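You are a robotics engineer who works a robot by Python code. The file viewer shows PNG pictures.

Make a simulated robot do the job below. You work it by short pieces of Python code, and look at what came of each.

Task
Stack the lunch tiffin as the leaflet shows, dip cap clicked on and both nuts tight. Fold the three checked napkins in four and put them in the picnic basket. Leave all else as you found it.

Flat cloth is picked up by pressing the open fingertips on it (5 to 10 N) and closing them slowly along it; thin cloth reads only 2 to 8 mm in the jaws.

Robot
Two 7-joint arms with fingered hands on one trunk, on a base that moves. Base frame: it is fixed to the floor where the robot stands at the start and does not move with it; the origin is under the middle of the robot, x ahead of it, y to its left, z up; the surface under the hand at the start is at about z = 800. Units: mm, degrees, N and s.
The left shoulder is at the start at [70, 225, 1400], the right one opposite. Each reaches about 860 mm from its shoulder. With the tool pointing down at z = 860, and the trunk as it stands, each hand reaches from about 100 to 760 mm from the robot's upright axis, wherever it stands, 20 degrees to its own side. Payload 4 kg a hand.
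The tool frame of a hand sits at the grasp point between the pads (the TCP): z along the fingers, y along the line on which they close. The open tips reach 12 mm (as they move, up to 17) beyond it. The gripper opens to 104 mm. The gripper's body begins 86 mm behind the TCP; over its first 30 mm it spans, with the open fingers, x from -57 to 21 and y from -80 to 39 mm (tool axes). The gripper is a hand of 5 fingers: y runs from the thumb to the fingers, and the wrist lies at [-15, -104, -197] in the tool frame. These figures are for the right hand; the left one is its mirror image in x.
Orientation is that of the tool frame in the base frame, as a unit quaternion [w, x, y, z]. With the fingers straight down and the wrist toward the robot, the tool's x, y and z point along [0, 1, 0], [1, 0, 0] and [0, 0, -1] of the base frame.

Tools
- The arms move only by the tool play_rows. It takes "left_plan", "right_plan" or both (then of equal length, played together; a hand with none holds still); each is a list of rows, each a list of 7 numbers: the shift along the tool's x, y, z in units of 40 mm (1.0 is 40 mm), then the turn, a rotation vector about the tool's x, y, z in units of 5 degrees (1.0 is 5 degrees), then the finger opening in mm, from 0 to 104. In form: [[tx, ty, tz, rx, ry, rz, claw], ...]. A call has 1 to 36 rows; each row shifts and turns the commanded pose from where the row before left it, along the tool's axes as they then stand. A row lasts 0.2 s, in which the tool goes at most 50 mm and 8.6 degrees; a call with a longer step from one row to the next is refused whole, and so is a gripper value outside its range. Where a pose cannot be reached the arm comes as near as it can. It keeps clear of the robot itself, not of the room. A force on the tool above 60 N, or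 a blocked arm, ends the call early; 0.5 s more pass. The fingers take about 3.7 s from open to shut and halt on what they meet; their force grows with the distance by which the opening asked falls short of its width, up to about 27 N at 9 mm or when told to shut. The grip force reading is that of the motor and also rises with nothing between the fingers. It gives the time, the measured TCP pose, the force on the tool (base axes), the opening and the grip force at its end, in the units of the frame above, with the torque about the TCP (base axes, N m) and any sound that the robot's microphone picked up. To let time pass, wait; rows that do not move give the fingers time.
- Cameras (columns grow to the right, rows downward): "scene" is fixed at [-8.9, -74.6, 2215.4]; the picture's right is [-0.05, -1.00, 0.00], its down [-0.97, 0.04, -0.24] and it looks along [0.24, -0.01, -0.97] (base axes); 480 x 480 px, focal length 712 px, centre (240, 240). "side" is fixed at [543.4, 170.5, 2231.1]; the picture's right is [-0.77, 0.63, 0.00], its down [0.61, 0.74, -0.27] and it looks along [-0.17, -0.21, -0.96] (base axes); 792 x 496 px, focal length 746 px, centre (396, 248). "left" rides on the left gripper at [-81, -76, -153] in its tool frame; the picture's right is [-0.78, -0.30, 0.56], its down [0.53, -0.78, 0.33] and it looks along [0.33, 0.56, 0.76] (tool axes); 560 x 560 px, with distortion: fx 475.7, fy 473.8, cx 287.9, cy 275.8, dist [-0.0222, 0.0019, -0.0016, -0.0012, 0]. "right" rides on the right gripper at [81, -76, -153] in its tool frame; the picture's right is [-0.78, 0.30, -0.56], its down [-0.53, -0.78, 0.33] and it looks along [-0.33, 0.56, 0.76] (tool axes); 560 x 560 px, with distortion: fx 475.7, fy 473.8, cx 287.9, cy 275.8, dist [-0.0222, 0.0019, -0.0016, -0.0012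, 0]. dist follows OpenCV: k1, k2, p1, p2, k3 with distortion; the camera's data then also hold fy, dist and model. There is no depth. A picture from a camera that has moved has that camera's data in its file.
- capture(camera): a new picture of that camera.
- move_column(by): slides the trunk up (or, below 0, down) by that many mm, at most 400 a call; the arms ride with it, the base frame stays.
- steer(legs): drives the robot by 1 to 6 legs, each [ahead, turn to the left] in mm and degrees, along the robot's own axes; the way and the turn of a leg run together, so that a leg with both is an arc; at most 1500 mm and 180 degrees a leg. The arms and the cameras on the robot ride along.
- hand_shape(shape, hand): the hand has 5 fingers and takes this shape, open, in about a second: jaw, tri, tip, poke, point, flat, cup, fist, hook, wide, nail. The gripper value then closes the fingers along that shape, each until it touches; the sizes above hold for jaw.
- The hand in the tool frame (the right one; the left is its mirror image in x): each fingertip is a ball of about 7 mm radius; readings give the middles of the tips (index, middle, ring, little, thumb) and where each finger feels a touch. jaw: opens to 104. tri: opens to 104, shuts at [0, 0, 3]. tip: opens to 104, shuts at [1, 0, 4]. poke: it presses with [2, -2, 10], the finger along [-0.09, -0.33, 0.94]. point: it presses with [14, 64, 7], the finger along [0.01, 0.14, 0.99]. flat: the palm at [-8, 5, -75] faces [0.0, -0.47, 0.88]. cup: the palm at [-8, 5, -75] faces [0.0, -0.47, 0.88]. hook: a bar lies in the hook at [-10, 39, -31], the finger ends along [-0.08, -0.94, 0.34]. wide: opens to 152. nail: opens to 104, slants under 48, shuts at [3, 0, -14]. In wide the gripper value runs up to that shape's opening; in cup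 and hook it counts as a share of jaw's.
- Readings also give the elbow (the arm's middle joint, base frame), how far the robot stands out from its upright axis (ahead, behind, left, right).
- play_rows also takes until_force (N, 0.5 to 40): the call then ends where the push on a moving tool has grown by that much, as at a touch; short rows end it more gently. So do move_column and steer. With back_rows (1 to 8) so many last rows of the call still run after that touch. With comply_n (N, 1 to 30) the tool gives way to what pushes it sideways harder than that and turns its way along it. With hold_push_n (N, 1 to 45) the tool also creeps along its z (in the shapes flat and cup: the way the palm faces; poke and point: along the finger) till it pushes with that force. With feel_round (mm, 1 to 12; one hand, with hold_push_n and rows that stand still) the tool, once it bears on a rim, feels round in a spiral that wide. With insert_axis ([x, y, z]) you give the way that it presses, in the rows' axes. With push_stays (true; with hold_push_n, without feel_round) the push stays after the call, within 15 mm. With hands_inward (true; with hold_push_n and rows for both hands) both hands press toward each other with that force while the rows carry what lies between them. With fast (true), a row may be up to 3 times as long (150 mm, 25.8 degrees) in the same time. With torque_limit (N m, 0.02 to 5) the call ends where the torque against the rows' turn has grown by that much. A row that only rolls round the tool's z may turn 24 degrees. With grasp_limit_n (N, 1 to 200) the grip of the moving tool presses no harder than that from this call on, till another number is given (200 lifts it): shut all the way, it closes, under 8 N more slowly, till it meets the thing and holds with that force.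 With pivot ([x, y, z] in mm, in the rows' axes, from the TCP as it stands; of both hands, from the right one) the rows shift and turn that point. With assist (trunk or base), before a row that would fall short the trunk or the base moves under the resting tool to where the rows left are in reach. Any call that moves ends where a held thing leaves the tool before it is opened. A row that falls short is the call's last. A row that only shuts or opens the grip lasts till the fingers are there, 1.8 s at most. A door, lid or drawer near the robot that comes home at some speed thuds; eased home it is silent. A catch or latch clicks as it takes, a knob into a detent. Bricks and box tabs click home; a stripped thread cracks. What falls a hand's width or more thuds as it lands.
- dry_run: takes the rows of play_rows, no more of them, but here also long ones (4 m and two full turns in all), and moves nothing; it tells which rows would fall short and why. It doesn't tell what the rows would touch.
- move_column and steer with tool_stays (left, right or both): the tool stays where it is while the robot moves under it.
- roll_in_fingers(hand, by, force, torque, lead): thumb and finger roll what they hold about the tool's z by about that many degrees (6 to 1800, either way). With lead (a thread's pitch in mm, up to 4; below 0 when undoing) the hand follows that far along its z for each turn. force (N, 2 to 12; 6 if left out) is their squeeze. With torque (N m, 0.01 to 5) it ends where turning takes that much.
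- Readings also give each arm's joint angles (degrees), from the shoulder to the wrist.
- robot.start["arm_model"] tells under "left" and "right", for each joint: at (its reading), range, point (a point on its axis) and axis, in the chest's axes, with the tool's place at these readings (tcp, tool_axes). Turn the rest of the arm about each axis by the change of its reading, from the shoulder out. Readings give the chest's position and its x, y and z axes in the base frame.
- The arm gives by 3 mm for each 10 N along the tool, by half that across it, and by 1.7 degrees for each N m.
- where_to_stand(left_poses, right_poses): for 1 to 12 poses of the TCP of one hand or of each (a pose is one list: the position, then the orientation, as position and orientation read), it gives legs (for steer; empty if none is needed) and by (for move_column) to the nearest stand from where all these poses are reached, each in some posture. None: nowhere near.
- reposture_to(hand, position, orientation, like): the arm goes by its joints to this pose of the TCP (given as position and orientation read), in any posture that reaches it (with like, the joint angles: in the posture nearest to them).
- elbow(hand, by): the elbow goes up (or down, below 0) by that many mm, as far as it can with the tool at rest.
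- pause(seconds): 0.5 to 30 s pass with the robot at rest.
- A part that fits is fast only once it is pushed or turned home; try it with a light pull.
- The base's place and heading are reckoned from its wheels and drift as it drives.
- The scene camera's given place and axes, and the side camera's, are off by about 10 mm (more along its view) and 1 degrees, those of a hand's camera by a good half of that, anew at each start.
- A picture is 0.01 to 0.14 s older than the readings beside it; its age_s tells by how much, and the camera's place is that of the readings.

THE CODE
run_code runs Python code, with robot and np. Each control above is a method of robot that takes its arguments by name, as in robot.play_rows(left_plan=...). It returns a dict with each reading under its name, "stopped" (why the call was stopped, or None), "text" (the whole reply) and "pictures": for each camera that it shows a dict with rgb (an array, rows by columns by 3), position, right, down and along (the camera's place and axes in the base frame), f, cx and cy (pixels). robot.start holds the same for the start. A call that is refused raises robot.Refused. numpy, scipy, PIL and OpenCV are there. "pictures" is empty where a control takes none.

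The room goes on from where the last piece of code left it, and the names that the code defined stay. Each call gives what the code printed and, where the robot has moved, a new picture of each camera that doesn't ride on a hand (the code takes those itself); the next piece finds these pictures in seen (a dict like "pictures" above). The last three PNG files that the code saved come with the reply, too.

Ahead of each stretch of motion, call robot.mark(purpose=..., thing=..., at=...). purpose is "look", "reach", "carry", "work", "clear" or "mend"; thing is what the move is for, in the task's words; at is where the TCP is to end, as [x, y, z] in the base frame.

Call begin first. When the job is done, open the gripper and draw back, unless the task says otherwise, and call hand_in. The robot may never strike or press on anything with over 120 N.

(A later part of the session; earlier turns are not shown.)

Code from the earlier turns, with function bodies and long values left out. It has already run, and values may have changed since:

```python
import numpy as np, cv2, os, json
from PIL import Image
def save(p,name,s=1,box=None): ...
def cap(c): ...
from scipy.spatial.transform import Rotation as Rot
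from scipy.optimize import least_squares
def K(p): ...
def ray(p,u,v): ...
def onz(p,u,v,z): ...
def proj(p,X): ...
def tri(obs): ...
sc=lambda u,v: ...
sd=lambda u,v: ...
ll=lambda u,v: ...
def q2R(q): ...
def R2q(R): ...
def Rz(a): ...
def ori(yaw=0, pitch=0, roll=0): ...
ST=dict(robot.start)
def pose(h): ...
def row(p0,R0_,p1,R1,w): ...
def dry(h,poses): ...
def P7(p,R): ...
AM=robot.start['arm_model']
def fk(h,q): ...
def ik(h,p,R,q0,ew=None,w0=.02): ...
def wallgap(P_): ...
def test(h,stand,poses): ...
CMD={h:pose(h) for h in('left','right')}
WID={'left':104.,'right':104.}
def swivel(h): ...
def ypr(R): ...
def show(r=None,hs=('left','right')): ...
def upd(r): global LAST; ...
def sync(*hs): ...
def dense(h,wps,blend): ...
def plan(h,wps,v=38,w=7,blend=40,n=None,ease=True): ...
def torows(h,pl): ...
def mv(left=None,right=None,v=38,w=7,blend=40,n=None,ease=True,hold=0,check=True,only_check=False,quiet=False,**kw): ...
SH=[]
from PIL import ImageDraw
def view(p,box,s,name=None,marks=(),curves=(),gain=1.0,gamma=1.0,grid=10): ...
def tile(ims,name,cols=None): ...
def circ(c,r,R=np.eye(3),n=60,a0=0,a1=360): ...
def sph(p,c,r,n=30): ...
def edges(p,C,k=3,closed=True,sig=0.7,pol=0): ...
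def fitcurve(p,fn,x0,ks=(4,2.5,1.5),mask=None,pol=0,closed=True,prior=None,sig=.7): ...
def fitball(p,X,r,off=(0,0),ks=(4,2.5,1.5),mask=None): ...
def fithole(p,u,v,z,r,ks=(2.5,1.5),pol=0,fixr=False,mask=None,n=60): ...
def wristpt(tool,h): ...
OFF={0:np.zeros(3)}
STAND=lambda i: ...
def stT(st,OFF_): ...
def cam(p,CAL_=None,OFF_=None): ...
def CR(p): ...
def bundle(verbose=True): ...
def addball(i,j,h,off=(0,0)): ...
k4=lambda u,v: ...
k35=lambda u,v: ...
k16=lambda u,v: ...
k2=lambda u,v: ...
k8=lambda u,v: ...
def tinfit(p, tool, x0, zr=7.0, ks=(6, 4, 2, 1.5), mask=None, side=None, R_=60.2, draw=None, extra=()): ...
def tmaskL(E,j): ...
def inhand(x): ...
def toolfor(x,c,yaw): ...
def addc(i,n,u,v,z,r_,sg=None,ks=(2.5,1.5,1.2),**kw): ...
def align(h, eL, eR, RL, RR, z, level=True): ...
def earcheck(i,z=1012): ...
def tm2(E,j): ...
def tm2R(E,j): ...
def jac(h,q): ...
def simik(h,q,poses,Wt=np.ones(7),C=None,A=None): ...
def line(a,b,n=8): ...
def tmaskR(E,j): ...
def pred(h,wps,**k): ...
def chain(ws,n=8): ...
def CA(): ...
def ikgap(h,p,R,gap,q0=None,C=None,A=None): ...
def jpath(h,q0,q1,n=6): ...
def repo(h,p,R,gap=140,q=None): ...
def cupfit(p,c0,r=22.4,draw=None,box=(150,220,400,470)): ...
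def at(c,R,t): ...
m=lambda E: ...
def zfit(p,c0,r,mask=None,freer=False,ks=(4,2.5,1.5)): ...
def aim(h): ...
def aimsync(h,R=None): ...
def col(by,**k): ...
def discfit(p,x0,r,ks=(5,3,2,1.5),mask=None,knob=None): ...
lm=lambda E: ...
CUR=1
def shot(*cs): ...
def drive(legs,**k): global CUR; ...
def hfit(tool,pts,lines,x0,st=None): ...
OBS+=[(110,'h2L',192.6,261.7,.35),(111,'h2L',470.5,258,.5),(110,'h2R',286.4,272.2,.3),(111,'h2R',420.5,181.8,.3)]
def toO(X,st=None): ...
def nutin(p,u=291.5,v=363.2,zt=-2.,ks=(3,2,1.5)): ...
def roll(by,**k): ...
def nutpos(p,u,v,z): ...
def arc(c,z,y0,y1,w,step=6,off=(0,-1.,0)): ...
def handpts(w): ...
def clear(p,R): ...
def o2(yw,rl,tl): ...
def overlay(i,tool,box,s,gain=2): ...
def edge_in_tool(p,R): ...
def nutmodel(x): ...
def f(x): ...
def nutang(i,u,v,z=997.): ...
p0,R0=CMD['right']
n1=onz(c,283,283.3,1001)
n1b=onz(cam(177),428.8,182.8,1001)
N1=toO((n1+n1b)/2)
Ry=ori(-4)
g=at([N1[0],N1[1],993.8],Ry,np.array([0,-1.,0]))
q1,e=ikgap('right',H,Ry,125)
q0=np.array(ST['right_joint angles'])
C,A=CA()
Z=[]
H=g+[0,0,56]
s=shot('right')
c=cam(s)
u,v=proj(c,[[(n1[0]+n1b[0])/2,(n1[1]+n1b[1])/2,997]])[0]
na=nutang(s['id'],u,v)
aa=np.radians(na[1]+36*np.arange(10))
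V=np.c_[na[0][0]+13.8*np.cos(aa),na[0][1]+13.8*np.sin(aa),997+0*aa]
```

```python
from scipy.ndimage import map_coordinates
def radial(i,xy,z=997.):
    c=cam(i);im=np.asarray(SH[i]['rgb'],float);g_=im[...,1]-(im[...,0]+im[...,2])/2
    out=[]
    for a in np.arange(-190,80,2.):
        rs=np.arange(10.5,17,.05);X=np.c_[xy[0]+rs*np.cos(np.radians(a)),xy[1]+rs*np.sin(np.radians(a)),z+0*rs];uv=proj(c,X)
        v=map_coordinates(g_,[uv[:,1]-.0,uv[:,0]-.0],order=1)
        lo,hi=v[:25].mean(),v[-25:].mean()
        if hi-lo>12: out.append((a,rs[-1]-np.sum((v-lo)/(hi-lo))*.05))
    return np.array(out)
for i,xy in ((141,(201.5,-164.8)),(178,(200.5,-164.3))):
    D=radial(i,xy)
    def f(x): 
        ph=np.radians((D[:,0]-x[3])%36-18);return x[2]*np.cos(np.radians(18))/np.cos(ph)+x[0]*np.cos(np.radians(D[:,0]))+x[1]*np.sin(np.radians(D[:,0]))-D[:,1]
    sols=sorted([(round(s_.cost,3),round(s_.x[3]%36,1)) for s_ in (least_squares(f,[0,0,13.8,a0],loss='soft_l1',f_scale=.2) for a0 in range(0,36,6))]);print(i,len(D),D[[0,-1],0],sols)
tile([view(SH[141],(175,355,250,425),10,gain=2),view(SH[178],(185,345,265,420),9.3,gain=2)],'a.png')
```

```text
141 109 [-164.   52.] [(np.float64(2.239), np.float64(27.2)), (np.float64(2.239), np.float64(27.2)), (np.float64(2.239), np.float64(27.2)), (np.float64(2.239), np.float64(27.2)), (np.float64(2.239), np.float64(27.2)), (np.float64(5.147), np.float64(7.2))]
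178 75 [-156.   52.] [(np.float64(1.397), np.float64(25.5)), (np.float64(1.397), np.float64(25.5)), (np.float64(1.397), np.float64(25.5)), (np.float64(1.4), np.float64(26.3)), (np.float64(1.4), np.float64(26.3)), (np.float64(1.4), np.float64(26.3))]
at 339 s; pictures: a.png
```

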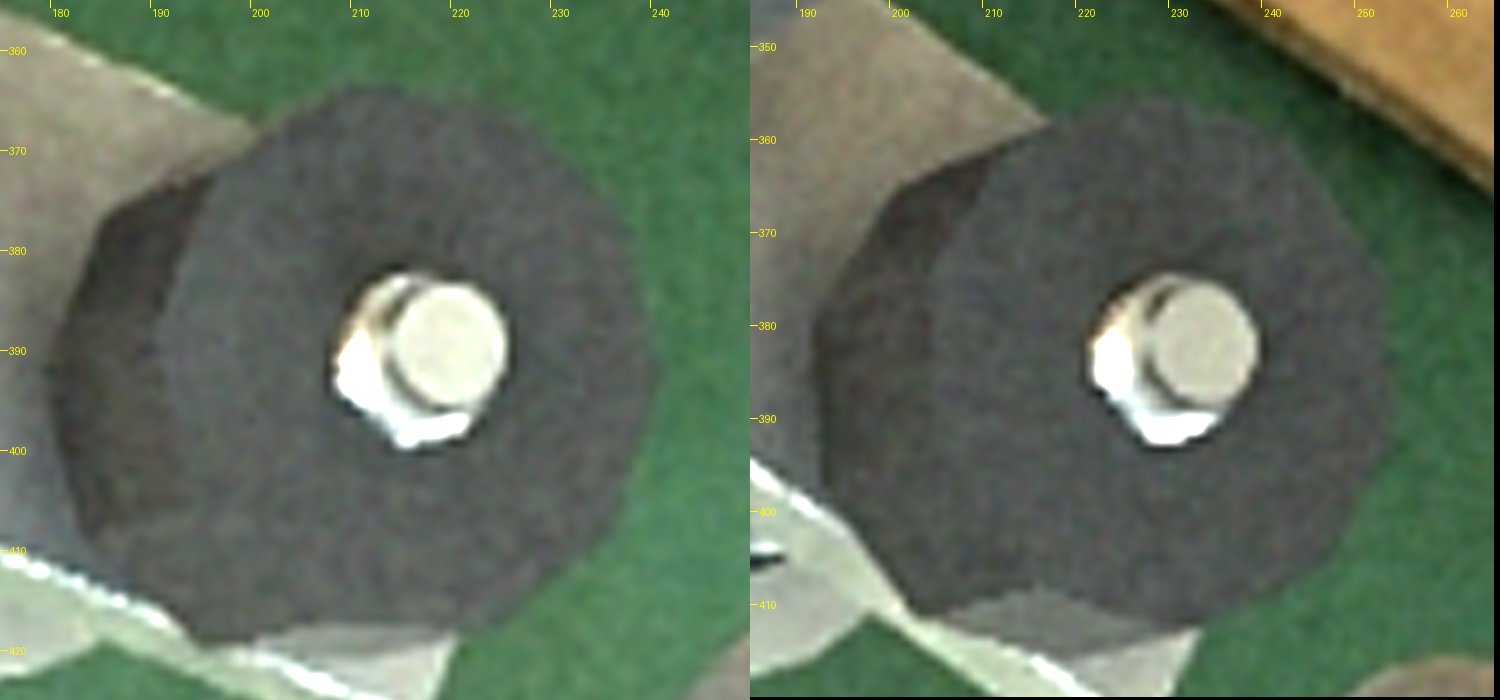

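```python
def ortho(i,x0,x1,y0,y1,z=801,s=1.0,gain=1.0,grid=50,marks=(),curves=(),frame=None,ret=False):
    # top view: up = +x, left = +y (frame: (origin, R) of a local frame)
    c=cam(i) if not isinstance(i,dict) or 'id' in i else i
    W,H=int((y1-y0)*s),int((x1-x0)*s)
    yy,xx=np.meshgrid(y1-(np.arange(W)+.5)/s,x1-(np.arange(H)+.5)/s)
    X=np.c_[xx.ravel(),yy.ravel(),np.full(W*H,float(z))]
    if frame is not None: X=frame[0]+X@frame[1].T
    dep=(X-c['position'])@c['along'];uv=proj(c,X)
    bad=(dep<20)|(np.linalg.norm(X-c['position'],axis=1)>dep*1.6);uv[bad]=-10
    b=cv2.remap(np.asarray(c['rgb']).astype(np.uint8),uv[:,0].reshape(H,W).astype(np.float32),uv[:,1].reshape(H,W).astype(np.float32),cv2.INTER_CUBIC)
    if ret: return b
    im=Image.fromarray(np.clip(b*float(gain),0,255).astype(np.uint8));d=ImageDraw.Draw(im)
    P=lambda x,y:((y1-y)*s,(x1-x)*s)
    if grid:
        for x in range(int(np.ceil(x0/grid)*grid),int(x1)+1,grid):
            d.text((2,P(x,0)[1]-5),str(x),fill=(255,255,0))
            for y in range(int(np.ceil(y0/grid)*grid),int(y1)+1,grid):
                u,v=P(x,y);d.line([(u-3,v),(u+3,v)],fill=(255,255,0));d.line([(u,v-3),(u,v+3)],fill=(255,255,0))
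        for y in range(int(np.ceil(y0/grid)*grid),int(y1)+1,grid): d.text((P(0,y)[0]-8,2),str(y),fill=(255,255,0))
    for m in marks:
        u,v=P(m[0],m[1]);d.line([(u-6,v-6),(u+6,v+6)],fill=(255,0,255),width=2);d.line([(u-6,v+6),(u+6,v-6)],fill=(255,0,255),width=2)
    for cv_ in curves: d.line([P(m[0],m[1]) for m in cv_],fill=(0,255,255))
    return im
print([(p['id'],p['tool'][0].round(0).tolist()) for p in SH if p['cam']=='left'])
tile([ortho(i,150,1050,300,1150,s=.9) for i in (56,145)],'a.png')
ortho(136,50,900,-550,600,s=.9).save('b.png')
```

```text
[(2, [441.0, -8.0, 974.0]), (6, [412.0, -50.0, 955.0]), (10, [410.0, -49.0, 955.0]), (12, [402.0, -78.0, 888.0]), (15, [402.0, -77.0, 841.0]), (18, [402.0, -77.0, 869.0]), (21, [229.0, -89.0, 1015.0]), (24, [214.0, -86.0, 1004.0]), (27, [215.0, -87.0, 982.0]), (29, [215.0, -86.0, 844.0]), (32, [386.0, 237.0, 885.0]), (35, [386.0, 237.0, 885.0]), (38, [386.0, 237.0, 885.0]), (41, [334.0, 203.0, 880.0]), (44, [335.0, 203.0, 881.0]), (47, [316.0, 189.0, 834.0]), (48, [315.0, 190.0, 864.0]), (49, [215.0, -87.0, 1009.0]), (52, [215.0, -87.0, 984.0]), (53, [214.0, -87.0, 893.0]), (56, [308.0, 331.0, 1081.0]), (138, [306.0, 333.0, 1081.0]), (145, [504.0, 298.0, 1082.0]), (157, [307.0, 333.0, 1080.0])]
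at 339 s; pictures: a.png, b.png
```

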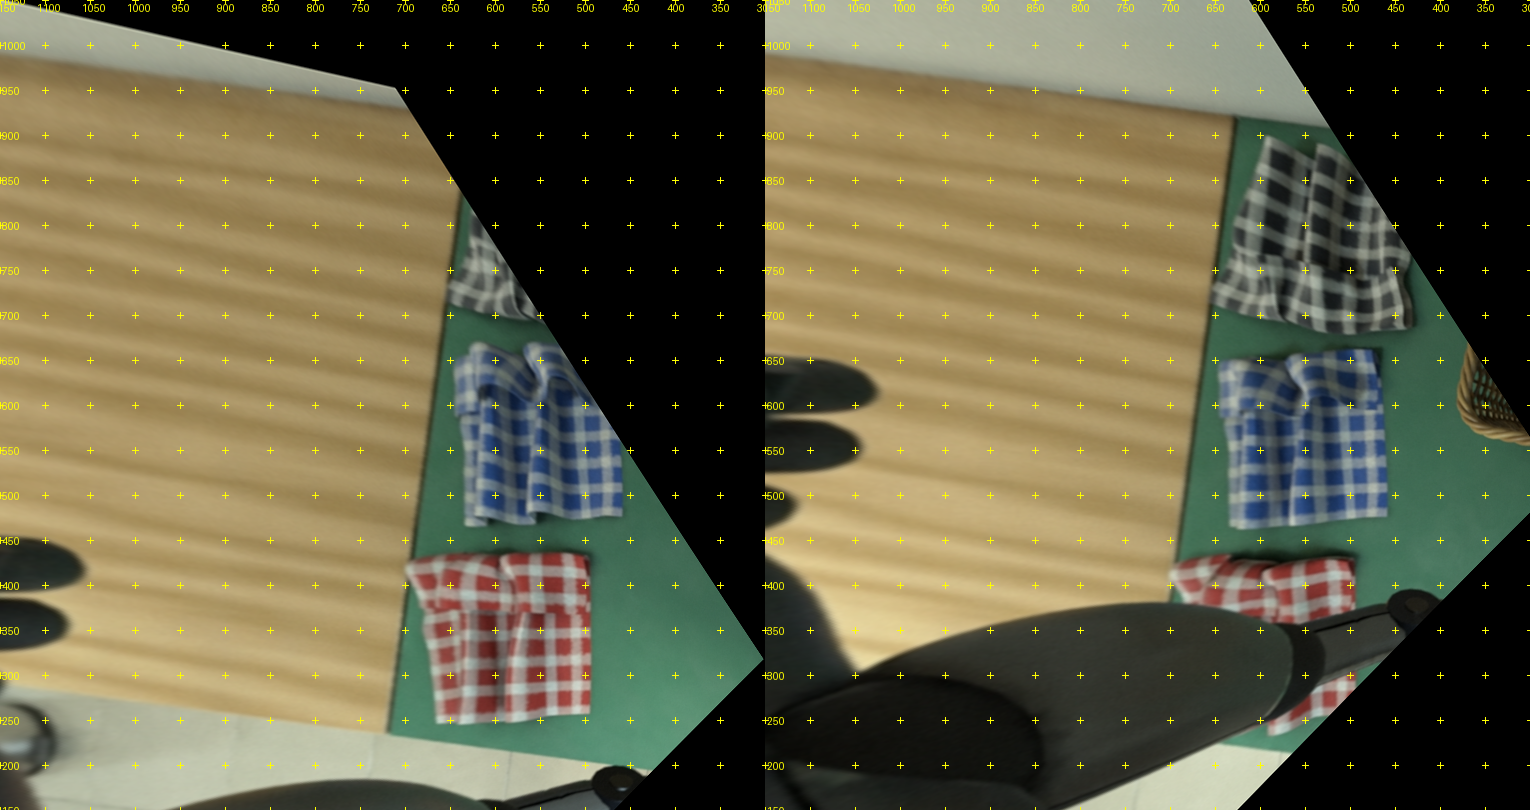

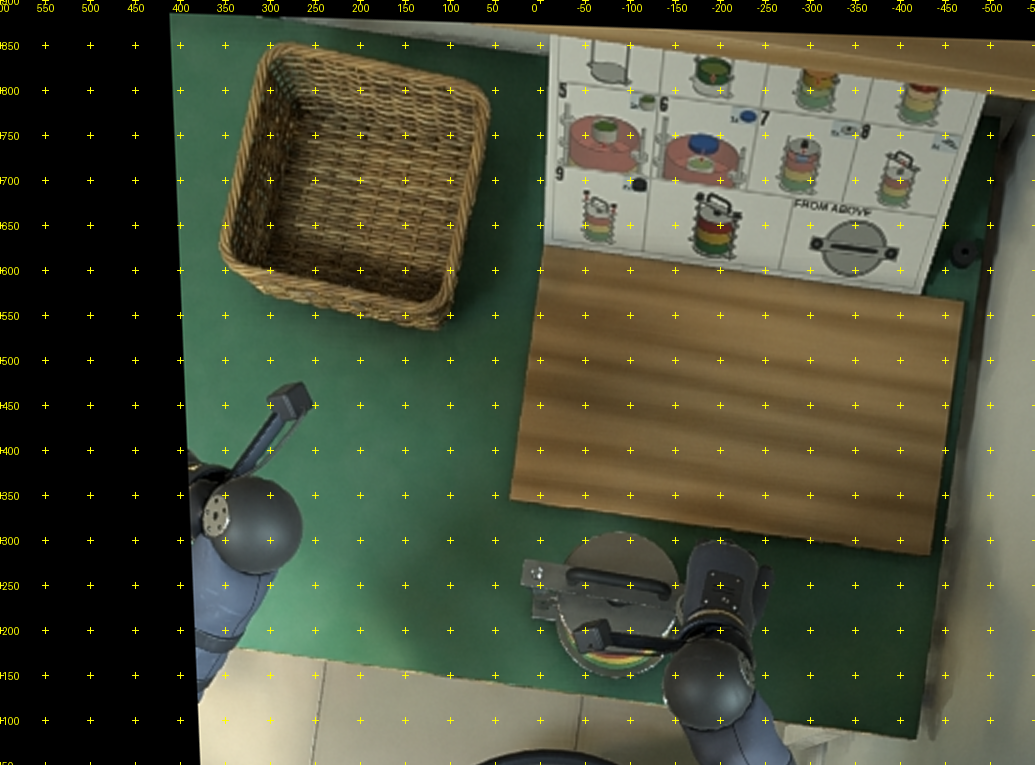

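```python
s=shot('scene','side','left')
tile([ortho(s[1]['id'],-900,700,-600,1300,z=0,s=.4,grid=100),ortho(s[2]['id'],-900,1400,-600,2300,z=0,s=.28,grid=200)],'a.png')
tile([ortho(s[1]['id'],50,900,-200,750,s=.8),ortho(s[0]['id'],50,900,-200,750,s=.8)],'b.png')
tile([view(SH[56],(250,230,560,480),2.6,grid=0),view(SH[145],(260,100,560,450),2.3,grid=0)],'c.png')
```

```text
shots [(179, 'scene'), (180, 'side'), (181, 'left')]
at 339 s; pictures: a.png, b.png, c.png
```

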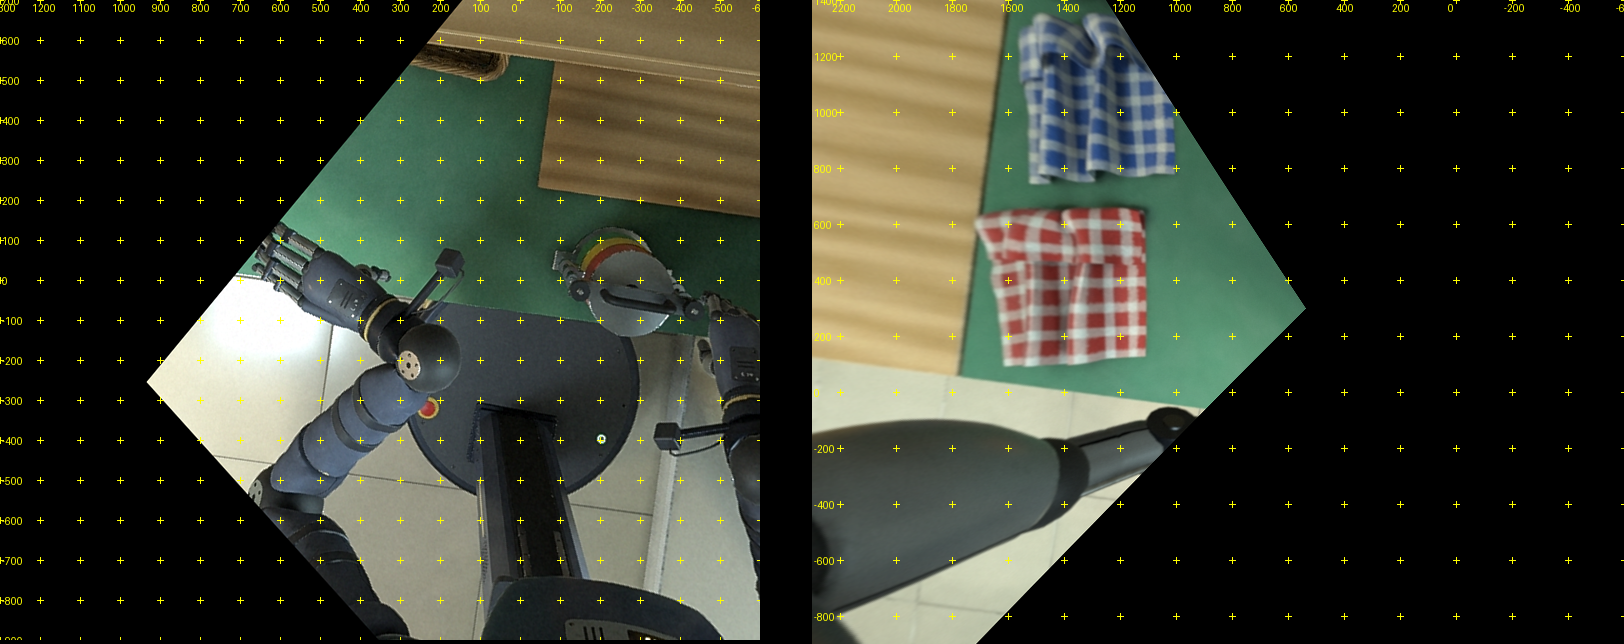

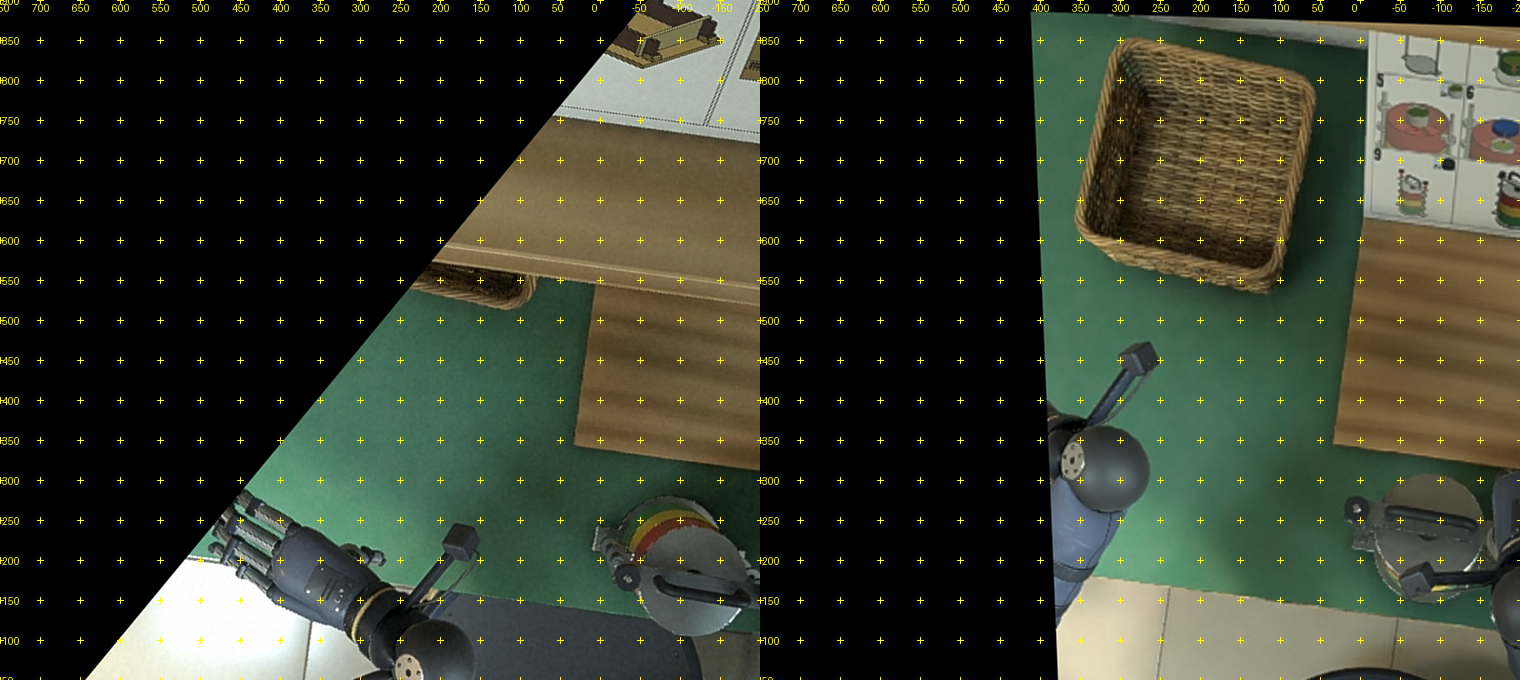

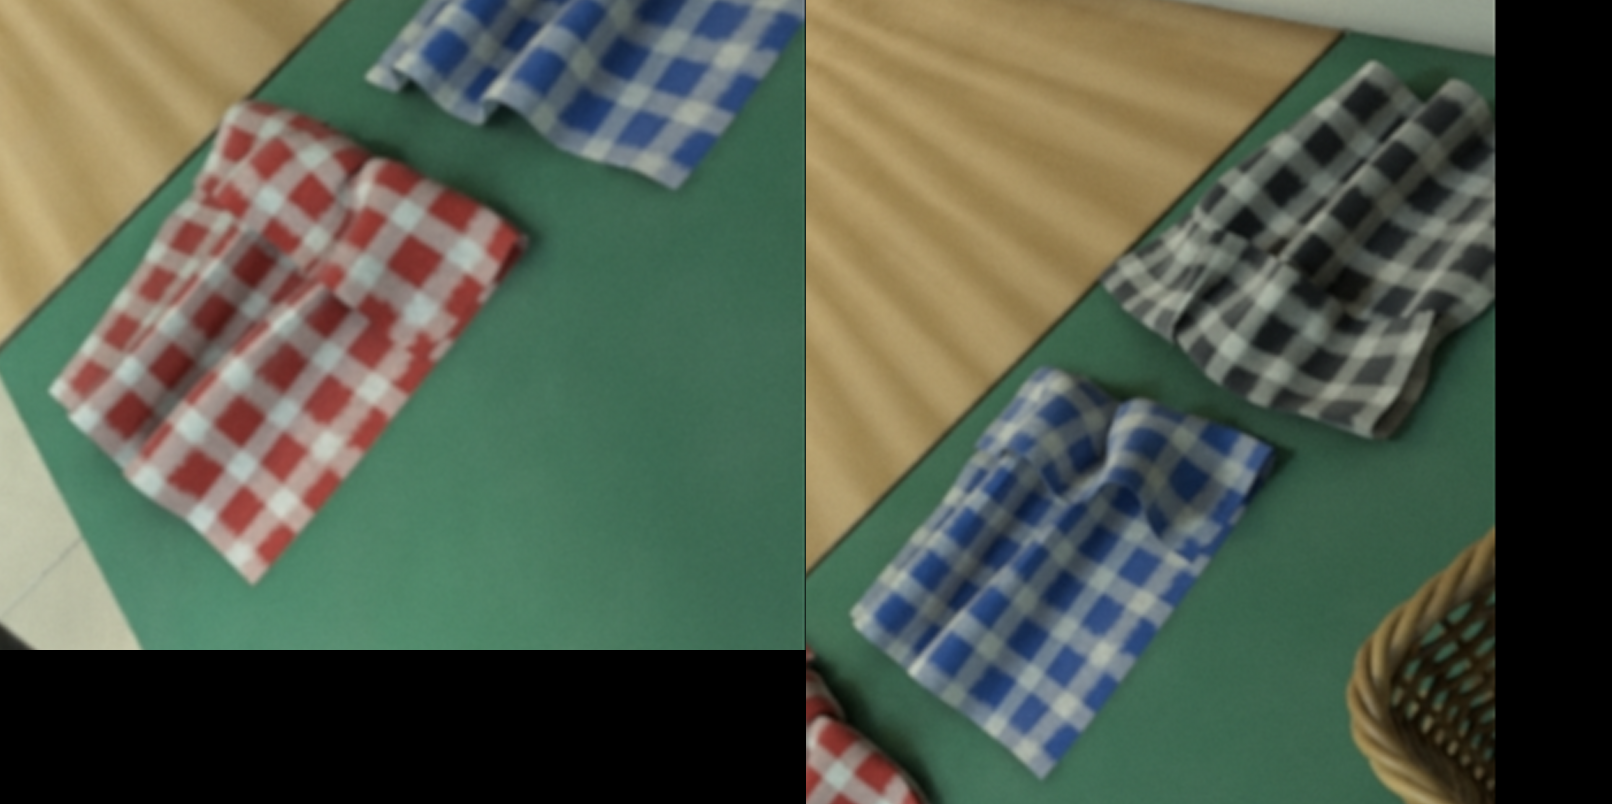

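```python
def chestAt(x,y,hd,z=1402): return np.array([x,y,z],float),Rz(hd)
def rel2w(p,R,b=None):
    b=ST['robot x, y, heading'] if b is None else b;Rb=Rz(b[2]);return np.array([b[0],b[1],0])+Rb@np.array(p,float),Rb@R
def sim(h,q,start,wps,C,A,**k):
    sv=CMD[h];CMD[h]=start
    try: o=simik(h,q,plan(h,wps,**k),C=C,A=A)
    finally: CMD[h]=sv
    Q=np.array([x[0] for x in o]);lo,hi=np.array(AM[h]['range']).T
    print(h,'margin',np.minimum(Q-lo,hi-Q).min(0).round(0),'end q',Q[-1].round(0),'elbow',o[-1][1].round(0));return Q[-1],(np.array(wps[-1][0],float),wps[-1][1])
rr=rel2w((320,40,1060),ori(40));ll=rel2w((320,240,1020),ori(-20))
pred('right',[(CMD['right'][0]+[0,20,18],CMD['right'][1],44),(*rr,44)])
C,A=CA()
qR,_=sim('right',ST['right_joint angles'],CMD['right'],[(*rr,44)],C,A);qL,_=sim('left',ST['left_joint angles'],CMD['left'],[(*ll,44)],C,A)
B=(-30,430,0);C1,A1=chestAt(*B)
sR=rel2w((320,40,1060),ori(40),B);sL=rel2w((320,240,1020),ori(-20),B)
for nm,pr,pl in (('grasp',(274,511,812),(264,650,812)),('hang',(330,480,1090),(330,690,1090)),('above A',(270,215,1070),(270,425,1070)),('B',(410,215,915),(410,425,915)),('A',(300,215,820),(300,425,820))):
    print(nm);qR,sR=sim('right',qR,sR,[(pr,ori(40),0)],C1,A1);qL,sL=sim('left',qL,sL,[(pl,ori(-30),0)],C1,A1)
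```

```text
pred gaps [138, 145, 148, 152, 158, 163, 165] end q [  2.4   4.9 -48.8 132.5  -1.4 -93.9  10.2] elbow [-115.4 -233.  1072.6]
right margin [ 64.  28.  98.   9. 159.  21. 151.] end q [  2.   5. -49. 132.  -2. -94.  10.] elbow [-116. -232. 1072.]
left margin [ 40.  53. 129.   1. 137.   2.  98.] end q [-23.  66. -18. 141.  19. -53.  42.] elbow [ -46.  530. 1268.]
grasp
right margin [ 60.  29.  94.  14. 152.  25. 154.] end q [ -5.   6. -53.  90. -12. -46.  18.] elbow [  21.  189. 1072.]
left margin [ 42.  70. 109.   5. 147.  64. 131.] end q [-18.  47. -38. 105.   7. -26.  26.] elbow [ -18.  887. 1174.]
hang
right margin [ 61.  23.  94.  16. 153.  16. 155.] end q [ 11.  -0. -45. 128.   3. -99.   9.] elbow [ 116.  220. 1081.]
left margin [ 48.  61. 110.   4. 119.  72. 137.] end q [ -7.  86. -21. 140.  45. -43.  35.] elbow [  55.  984. 1373.]
above A
right margin [ 39.  25. 103.  -4. 118.  16. 164.] end q [-27.  39.   7. 147.  46. -75.  -8.] elbow [ -58.   -5. 1166.]
left margin [ 61.  41.  85.  -3. 120.  16. 135.] end q [ 14.  18. -62. 140.  -1. -99.  37.] elbow [ 125.  741. 1094.]
B
right margin [ 41.  52. 134.  -0. 119.  41. 147.] end q [ -3.  29. -13. 105.  43. -59. -25.] elbow [  42.   47. 1112.]
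left margin [ 80.  42.  86.   7. 156.  19. 135.] end q [ 19.  19. -57. 101.   8. -62.  31.] elbow [ 152.  747. 1105.]
A
right margin [ 44.  52. 133.  39. 122.  58. 139.] end q [-22.  29. -14. 102.  41. -40. -33.] elbow [ -49.   51. 1124.]
left margin [ 69.  42.  86.  43. 153.  54. 131.] end q [  3.  20. -61.  97. -11. -50.  41.] elbow [  64.  752. 1087.]
at 339 s; pictures: none, as the robot has not moved
```

```python
def swv(h,pts):
    S,E,W=pts[1],pts[3],pts[5];a=(W-S)/np.linalg.norm(W-S);e=E-S;e=e-a*(e@a);d=np.array([0,0,-1.]);d=d-a*(d@a)
    return np.degrees(np.arctan2(np.cross(d,e)@a,d@e))*(1 if h=='left' else -1)
print([(h,swv(h,fk(h,np.array(ST[h+'_joint angles']))[2]),swivel(h)) for h in ('left','right')])
def iksw(h,p,R,sw,q0=None,C=None,A=None):
    C0,A0=CA();C=C0 if C is None else C;A=A0 if A is None else A
    q0=np.array(ST[h+'_joint angles'] if q0 is None else q0,float);lo,hi=np.array(AM[h]['range']).T
    def f(q):
        P_,R_,pts=fk(h,q);return list(C+A@P_-p)+list(Rot.from_matrix((A@R_).T@R).as_rotvec(degrees=True)*4)+[0.2*(swv(h,pts)-sw)]+list(.002*(q-q0))
    s=least_squares(f,np.clip(q0,lo+1,hi-1),bounds=(lo,hi));return s.x,np.linalg.norm(s.fun[:6])
for B,zt in (((-55,430,0),1402),((-55,430,0),1350)):
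    C1,A1=chestAt(*B,zt);print(B,zt)
    sR=rel2w((345,50,1060),ori(35),B);sL=rel2w((330,230,1000),ori(-20),B)
    qR,e1=iksw('right',*sR,20,C=C1,A=A1);qL,e2=iksw('left',*sL,15,q0=[-10,15,-10,125,10,-80,0],C=C1,A=A1);print(qR.round(0),qL.round(0),e1,e2)
    for nm,pr,pl in (('grasp',(274,511,812),(264,650,812)),('hang',(380,430,1070),(380,640,1070)),('above A',(340,215,1045),(340,425,1045)),('B',(470,215,915),(470,425,915)),('A',(365,215,820),(365,425,820)),('blue',(490,478,812),(482,620,812))):
        print(nm);qR,sR=sim('right',qR,sR,[(pr,ori(35),0)],C1,A1);qL,sL=sim('left',qL,sL,[(pl,ori(-22),0)],C1,A1)
```

```text
[('left', np.float64(34.7139558546119), np.float64(34.7139558546119)), ('right', np.float64(10.536695982579088), np.float64(10.536695982579092))]
(-55, 430, 0) 1402
[ 15.   9. -56. 128.   3. -94.  27.] [-26.   6.  10. 137.  24. -78. -21.] 3.620519485862951e-05 0.00010741562556695849
grasp
right margin [ 71.  32.  84.  18. 151.  24. 136.] end q [  5.   9. -63.  87. -13. -49.  36.] elbow [  52.  172. 1075.]
left margin [ 36.  27. 137.   9. 136.  41. 135.] end q [-28.   5.   5. 104.  28. -44. -37.] elbow [-123.  683. 1103.]
hang
right margin [ 72.  33.  84.  24. 144.  28. 137.] end q [ 26.  18. -48. 120.  20. -87.  24.] elbow [ 167.  120. 1121.]
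left margin [ 38.  27. 141.  14. 137.  18. 137.] end q [  2.   6.   5. 130.  21. -97. -16.] elbow [  45.  691. 1075.]
above A
right margin [ 67.  43. 101.  12. 120.  28. 149.] end q [  1.  58. -24. 131.  44. -60.  13.] elbow [  38.  -70. 1220.]
left margin [ 61.  12. 116.  12. 146.  19. 157.] end q [ -5. -11. -31. 124. -15. -88.  -0.] elbow [   4.  580. 1080.]
B
right margin [ 69.  61. 111.  16. 117.  55. 161.] end q [ 18.  38. -36.  90.  47. -49. -10.] elbow [ 115.   11. 1153.]
left margin [ 62.  12. 118.  23. 150.  29. 171.] end q [ 10. -10. -20.  85.  -5. -61.  -1.] elbow [  91.  591. 1087.]
A
right margin [ 67.  61. 111.  52. 118.  68. 163.] end q [  1.  39. -36.  91.  38. -33.  -8.] elbow [  36.    8. 1138.]
left margin [ 60.  13. 124.  57. 153.  55. 169.] end q [ -6.  -7. -23.  86. -11. -46.   3.] elbow [  -4.  605. 1076.]
blue
right margin [ 68.  19. 106.  49. 128.  73. 165.] end q [ 26.  -4. -41.  51.  14. -37.   1.] elbow [ 171.  241. 1113.]
left margin [ 61.  17. 124.  58. 138.  69. 157.] end q [ 11.  14. -18.  71.  26. -42. -15.] elbow [  96.  729. 1090.]
(-55, 430, 0) 1350
[  20.    5.  -54.  132.    5. -105.   26.] [-21.   8.  12. 144.  26. -89. -17.] 4.676860602374771e-05 3.143951541045957
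grasp
right margin [ 72.  29.  83.  13. 154.  14. 137.] end q [  6.  11. -64.  98. -10. -59.  35.] elbow [  59.  161. 1025.]
left margin [ 36.  27. 136.   1. 138.  30. 139.] end q [-30.   4.   6. 115.  26. -53. -33.] elbow [-133.  680. 1056.]
hang
right margin [ 73.  35.  84.  20. 141.  18. 138.] end q [ 30.  14. -44. 124.  23. -97.  23.] elbow [ 190.  140. 1077.]
left margin [ 37.  27. 140.  10. 139.   7. 140.] end q [   9.    7.    5.  134.   23. -108.  -12.] elbow [  88.  698. 1031.]
above A
right margin [ 68.  39. 105.   8. 114.  18. 150.] end q [  2.  50. -11. 136.  50. -75.   8.] elbow [  40.  -47. 1137.]
left margin [ 70.  14. 112.   8. 144.   8. 161.] end q [   4.   -9.  -35.  129.  -12. -101.    6.] elbow [  55.  593. 1028.]
B
right margin [ 69.  58. 122.  11. 115.  41. 161.] end q [ 16.  35. -25.  98.  45. -60. -11.] elbow [ 108.   22. 1091.]
left margin [ 71.  15. 114.  18. 153.  17. 167.] end q [ 13.  -7. -25.  93.  -3. -71.   4.] elbow [ 108.  609. 1036.]
A
right margin [ 62.  59. 122.  42. 119.  56. 161.] end q [ -4.  37. -25. 102.  38. -45. -11.] elbow [  13.   13. 1081.]
left margin [ 61.  17. 118.  48. 154.  45. 164.] end q [ -5.  -3. -29.  96. -10. -56.   8.] elbow [   3.  630. 1021.]
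blue
right margin [ 63.  20. 110.  43. 128.  63. 162.] end q [ 23.  -3. -37.  65.  12. -48.  -1.] elbow [ 157.  235. 1053.]
left margin [ 62.  22. 119.  48. 139.  59. 163.] end q [ 10.  17. -18.  82.  25. -51.  -9.] elbow [  91.  747. 1042.]
at 339 s; pictures: none, as the robot has not moved
```

```python
rr=rel2w((345,50,1065),ori(35));ll=rel2w((335,235,1000),ori(-20))
qL,e2=iksw('left',*ll,18,q0=[-26,6,10,137,24,-78,-21]);print(qL.round(0),e2);jpath('left',ST['left_joint angles'],qL,5)
robot.mark(purpose='reach',thing='red napkin',at=[274.,511.,812.])
upd(robot.hand_shape(shape='tri',hand='left'));upd(robot.hand_shape(shape='tri',hand='right'))
WID['left']=ST['left_width'];WID['right']=ST['right_width'];print(WID,ST['left_fingertips'],ST['right_fingertips'])
WID['left']=WID['right']=min(104,max(WID.values()))
```

```text
[-25.   9.  10. 137.  25. -77. -19.] 4.0623421783357515e-06
[ 304.  335. 1081.] [62. 18.  0.] elbow [  -6.  380. 1114.] 787
[ 282.  299. 1041.] [42.  5. -9.] elbow [ -37.  365. 1102.] 768
[ 257.  265. 1014.] [20. -5. -9.] elbow [ -69.  350. 1095.] 748
[233. 234. 999.] [  1. -10.  -5.] elbow [-103.  334. 1091.] 728
[214. 208. 995.] [-16.  -7.  -1.] elbow [-138.  318. 1093.] 708
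[ 202.  190. 1000.] [-30.   0.   0.] elbow [-172.  301. 1099.] 687
{'left': 103.9, 'right': 101.7} [[-8.3, 58.9, 3.7], [8.6, 59.5, 4.4], [24.3, -7.0, -54.7], [36.0, -7.9, -61.8], [-0.4, -60.3, 1.7]] [[7.9, 58.2, 3.3], [-9.5, 53.0, 4.4], [-25.4, -7.2, -55.4], [-36.0, -8.5, -61.6], [0.1, -59.0, 2.3]]
at 340 s; pictures: scene, side
```

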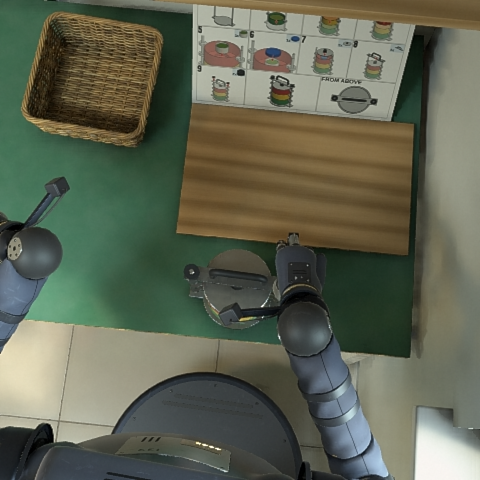

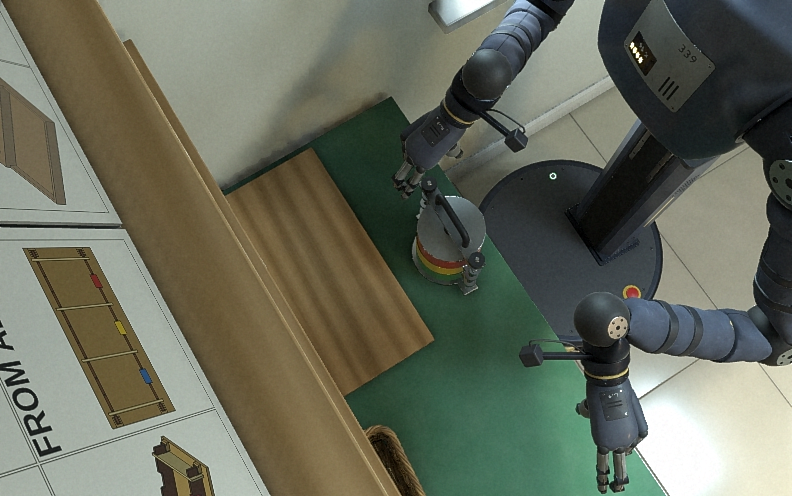

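```python
def endpose(b,legs):
    x,y,h=b
    for L,t in legs:
        k=np.sinc(t/360);x+=L*k*np.cos(np.radians(h+t/2));y+=L*k*np.sin(np.radians(h+t/2));h+=t
    return np.array([x,y,h])
b0=ST['robot x, y, heading'];tgt=np.array([-55,430,0.])
sol=least_squares(lambda x:endpose(b0,[[50,x[0]],[x[1],0],[60,x[2]]])-tgt,[85,330,-75]).x;legs=[[50,float(sol[0])],[float(sol[1]),0],[60,float(sol[2])]];print(legs)
robot.mark(purpose='reach',thing='red napkin',at=[274.,511.,812.])
repo('left',*ll,q=qL)
r=mv(right=[(CMD['right'][0]+[0,25,16],ori(0),90),(*rr,62)])
if not r['stopped']:
    drive(legs);OFF[CUR]=np.array(OFF[CUR-1])*1.0
    s=shot('scene','side','right','left')
    tile([view(s[3],(0,0,560,560),1.35,grid=40),view(s[2],(0,0,560,560),1.35,grid=40)],'a.png')
```

```text
[[50, 94.00257677233887], [350.40680620128535, 0], [60, -83.70257677233887]]
stopped: None | t 342.7 | {'stops so far': 1}
left [ 201.   190.4 1000.3] ypr [-30.3  -0.1  -0.2] dcmd [-0.6  0.6  0.3] F [-0.8, 0.5, 2.8] T [0.07, 0.03, -0.05] w 103.9 g 0.0 elbow [-171.0, 311.0, 1101.0] gap 697 sw 20 q [-25.7, 10.5, 8.8, 136.8, 25.3, -76.6, -17.7]
base [-170.0, 18.5, -10.3] chest [-169.7, 18.1, 1401.6]
stopped: None | t 344.5 | {"right joints allow a turn about the tool's z of": [40.0, -240.0], 'stops so far': 1}
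right [ 178.     6.4 1065.2] ypr [24.7 -0.1  0.2] dcmd [-0.4  0.4  0.2] F [0.5, 0.2, -1.5] T [0.01, 0.0, -0.03] w 63.8 g 4.2 elbow [-50.0, -265.0, 1087.0] gap 142 sw 19 q [15.2, 8.7, -56.1, 128.5, 2.3, -95.7, 26.4]
base [-170.0, 18.5, -10.3] chest [-169.3, 18.4, 1401.6]
stopped: None | t 354.3 | {'stops so far': 1}
left [ 275.5  673.2 1000.3] ypr [-20.1   0.2  -0. ] dcmd [ 74.5 482.8   0. ] F [-0.5, 1.0, 0.9] T [-0.04, 0.03, -0.13] w 103.9 g 0.1 elbow [-113.0, 727.0, 1101.0] gap 1116 sw 20 q [-25.7, 10.5, 8.8, 136.7, 25.5, -76.1, -17.6]
right [ 284.8  487.8 1065.1] ypr [34.7  0.1  0.1] dcmd [106.4 481.8   0.1] F [-0.7, 0.7, -1.6] T [-0.01, -0.04, -0.17] w 62.7 g 0.1 elbow [107.0, 180.0, 1087.0] gap 603 sw 19 q [15.1, 8.8, -55.9, 128.5, 2.4, -95.5, 26.3]
base [-61.2, 444.3, -0.0] chest [-59.8, 439.2, 1401.6]
shots [(182, 'scene'), (183, 'side'), (184, 'right'), (185, 'left')]
at 354 s; pictures: scene, side, a.png
```

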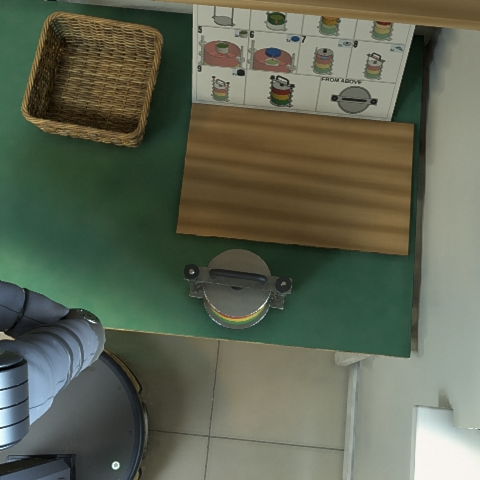

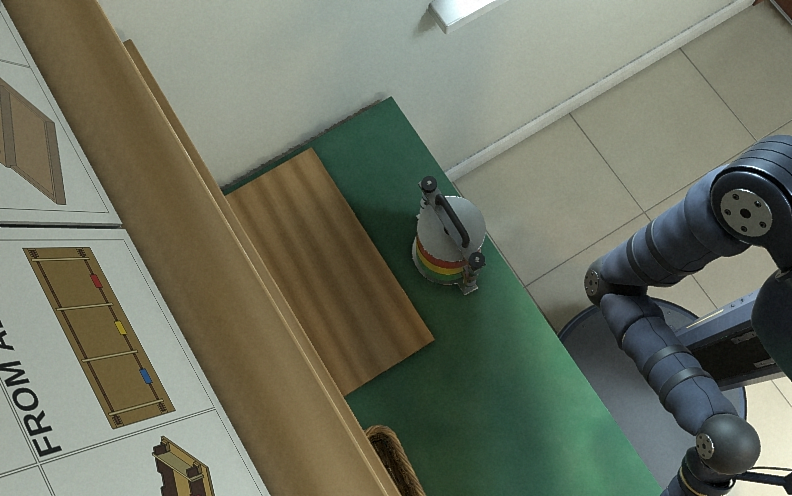

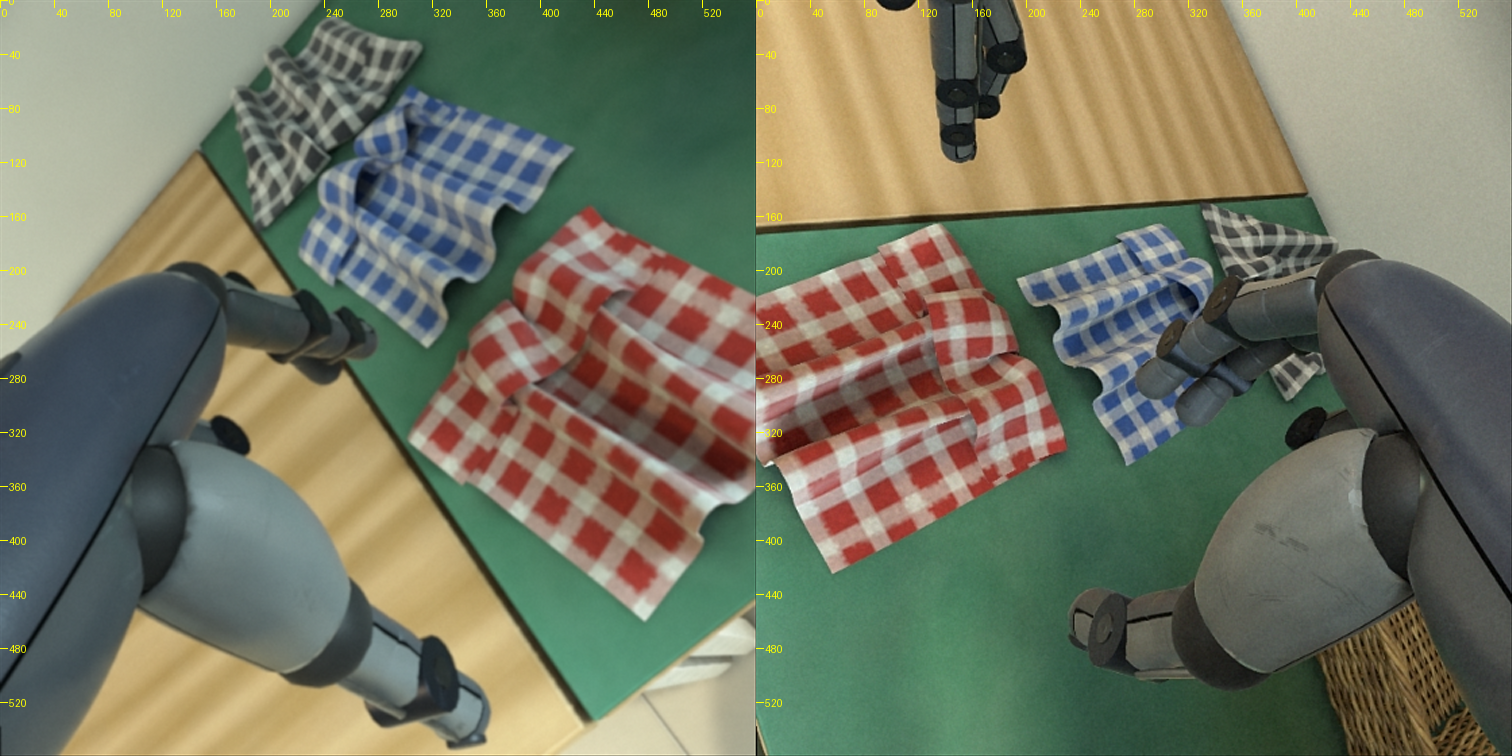

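```python
print(addball(183,184,'right',(0,0)));OBS.pop()
X=wristpt(SH[184]['tool'],'right');A_,t_=stT(CUR,OFF);print(X,proj(cam(183),[A_@X+t_]))
view(SH[183],(680,400,780,490),7,'b.png',curves=[sph(cam(183),A_@X+t_,35.6,60)],gain=1.5)
tile([ortho(i,190,720,420,760,s=1.8,z=802,grid=20) for i in (185,184)],'a.png')
```

```text
(array([-4.1,  0.2, -0.4]), np.float64(0.2833333333333333))
[ 207.2  416.2 1262.2] [[734.1 443.4]]
at 354 s; pictures: b.png, a.png
```

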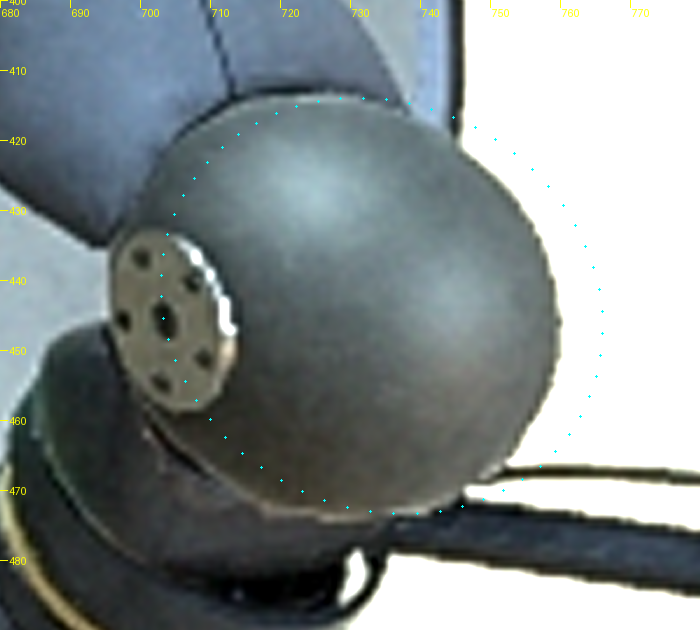

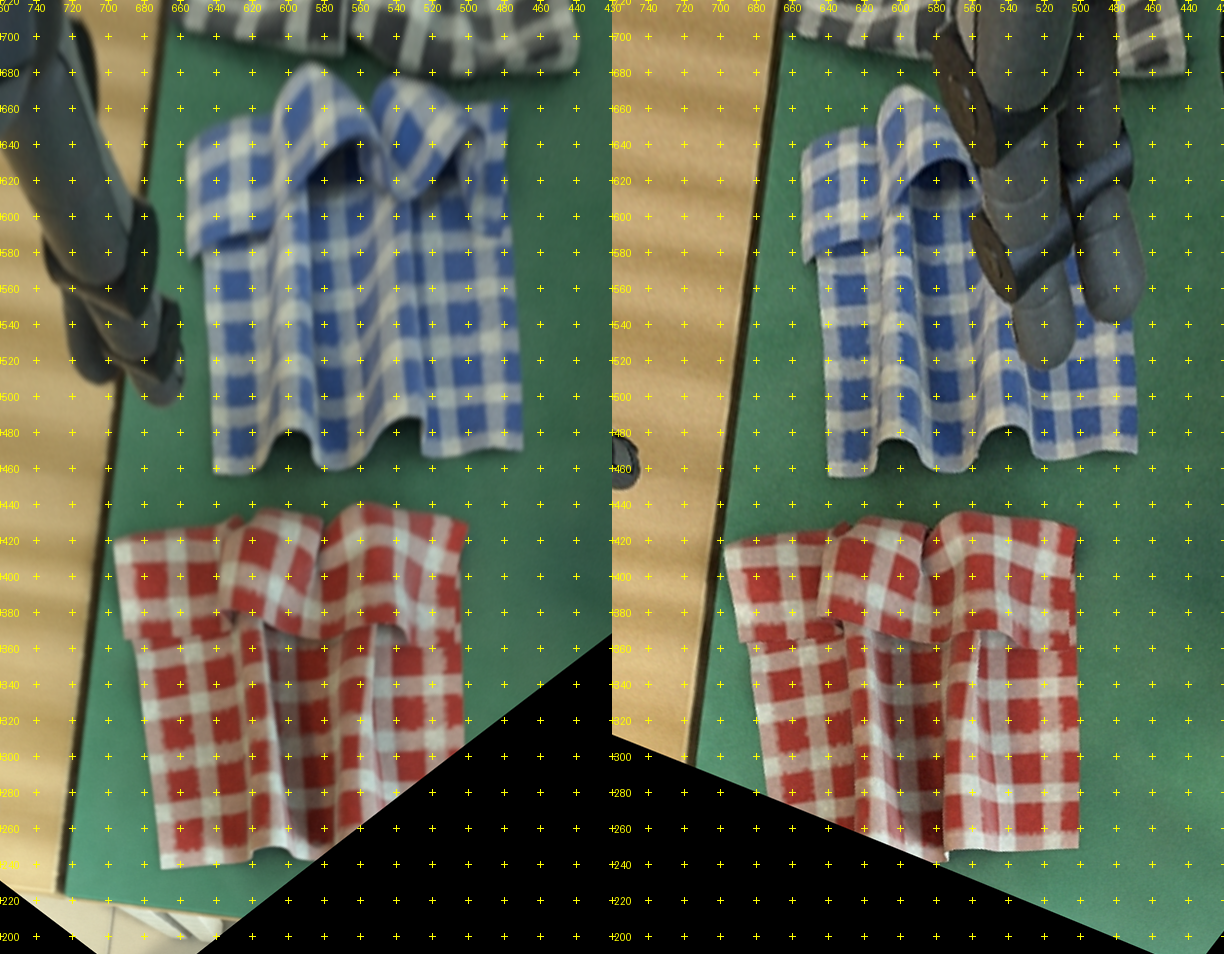

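```python
OFF[CUR]=np.array([7.6,-8.4,0.])
def omap(i,x0,x1,y0,y1,**k):
    if isinstance(i,dict): i=i['id']
    A_,t_=stT(CUR,OFF);return ortho(i,x0,x1,y0,y1,frame=(t_,A_),**k)
def opx(i,u,v,z=802):
    if isinstance(i,dict): i=i['id']
    return toO(onz(cam(i),u,v,z))
def oproj(i,X):
    if isinstance(i,dict): i=i['id']
    A_,t_=stT(CUR,OFF);return proj(cam(i),np.atleast_2d(X)@A_.T+t_)
cR=opx(184,57,424.5);cL=opx(185,477.5,459);print(cR,cL)
for h in('left','right'): aimsync(h,ori(round(ypr(pose(h)[1])[0],1)));print(CMD[h][0],pose(h)[0])
def dirv(a): return np.array([np.cos(np.radians(a)),np.sin(np.radians(a)),0])
yR,yL=42,-33
gR=cR+dirv(46)*6+dirv(yR)*25;gL=cL+dirv(-38)*6+dirv(yL)*25;gR[2]=gL[2]=818;print(gR,gL)
wl=[(gL+[0,0,40],ori(yL),40),(gL,ori(yL),36)];wr=[(gR+[0,0,40],ori(yR),40),(gR,ori(yR),36)]
robot.mark(purpose='reach',thing='red napkin',at=list(map(float,gR)))
r=mv(left=wl,right=wr,v=24)
print(ST['left_fingertips'],ST['right_fingertips'])
s=shot('left','right');tile([view(x,(100,180,460,520),2.1,grid=20) for x in s],'a.png')
```

```text
[250.2 503.9 802. ] [238.4 673.  802. ]
[ 275.4  673.7 1000. ] [ 275.5  673.2 1000.3]
[ 285.1  488.  1064.8] [ 284.8  487.8 1065.1]
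[273.  524.9 818. ] [264.1 655.6 818. ]
stopped: None | t 357.4 | {"left joints allow a turn about the tool's z of": [250.0, -30.0], "right joints allow a turn about the tool's z of": [40.0, -130.0], 'stops so far': 1}
left [264.4 655.2 817.7] ypr [-32.9  -0.1  -0.1] dcmd [ 0.3 -0.4 -0.3] F [-0.1, -0.7, 2.2] T [0.22, 0.15, -0.12] w 34.6 g 0.0 elbow [-111.0, 750.0, 1106.0] gap 1139 sw 30 q [-25.8, 15.2, -2.4, 103.4, 35.7, -45.2, -38.7]
right [272.8 525.1 818.3] ypr [42.  -0.2  0.1] dcmd [-0.2  0.2  0.3] F [0.4, 1.4, -0.6] T [-0.16, 0.07, -0.17] w 35.7 g 0.1 elbow [62.0, 176.0, 1077.0] gap 593 sw 18 q [7.5, 9.8, -64.1, 87.7, -5.4, -48.5, 27.7]
base [-61.2, 444.3, -0.0] chest [-59.8, 439.5, 1401.4]
[[-8.8, 24.6, 3.9], [8.9, 25.1, 3.5], [24.3, -7.0, -54.7], [36.4, -8.3, -62.1], [-0.3, -25.2, 3.1]] [[9.4, 25.5, 3.8], [-8.4, 24.9, 3.4], [-25.2, -7.3, -54.7], [-37.1, -8.3, -62.2], [0.5, -26.6, 2.4]]
shots [(186, 'left'), (187, 'right')]
at 357 s; pictures: scene, side, a.png
```

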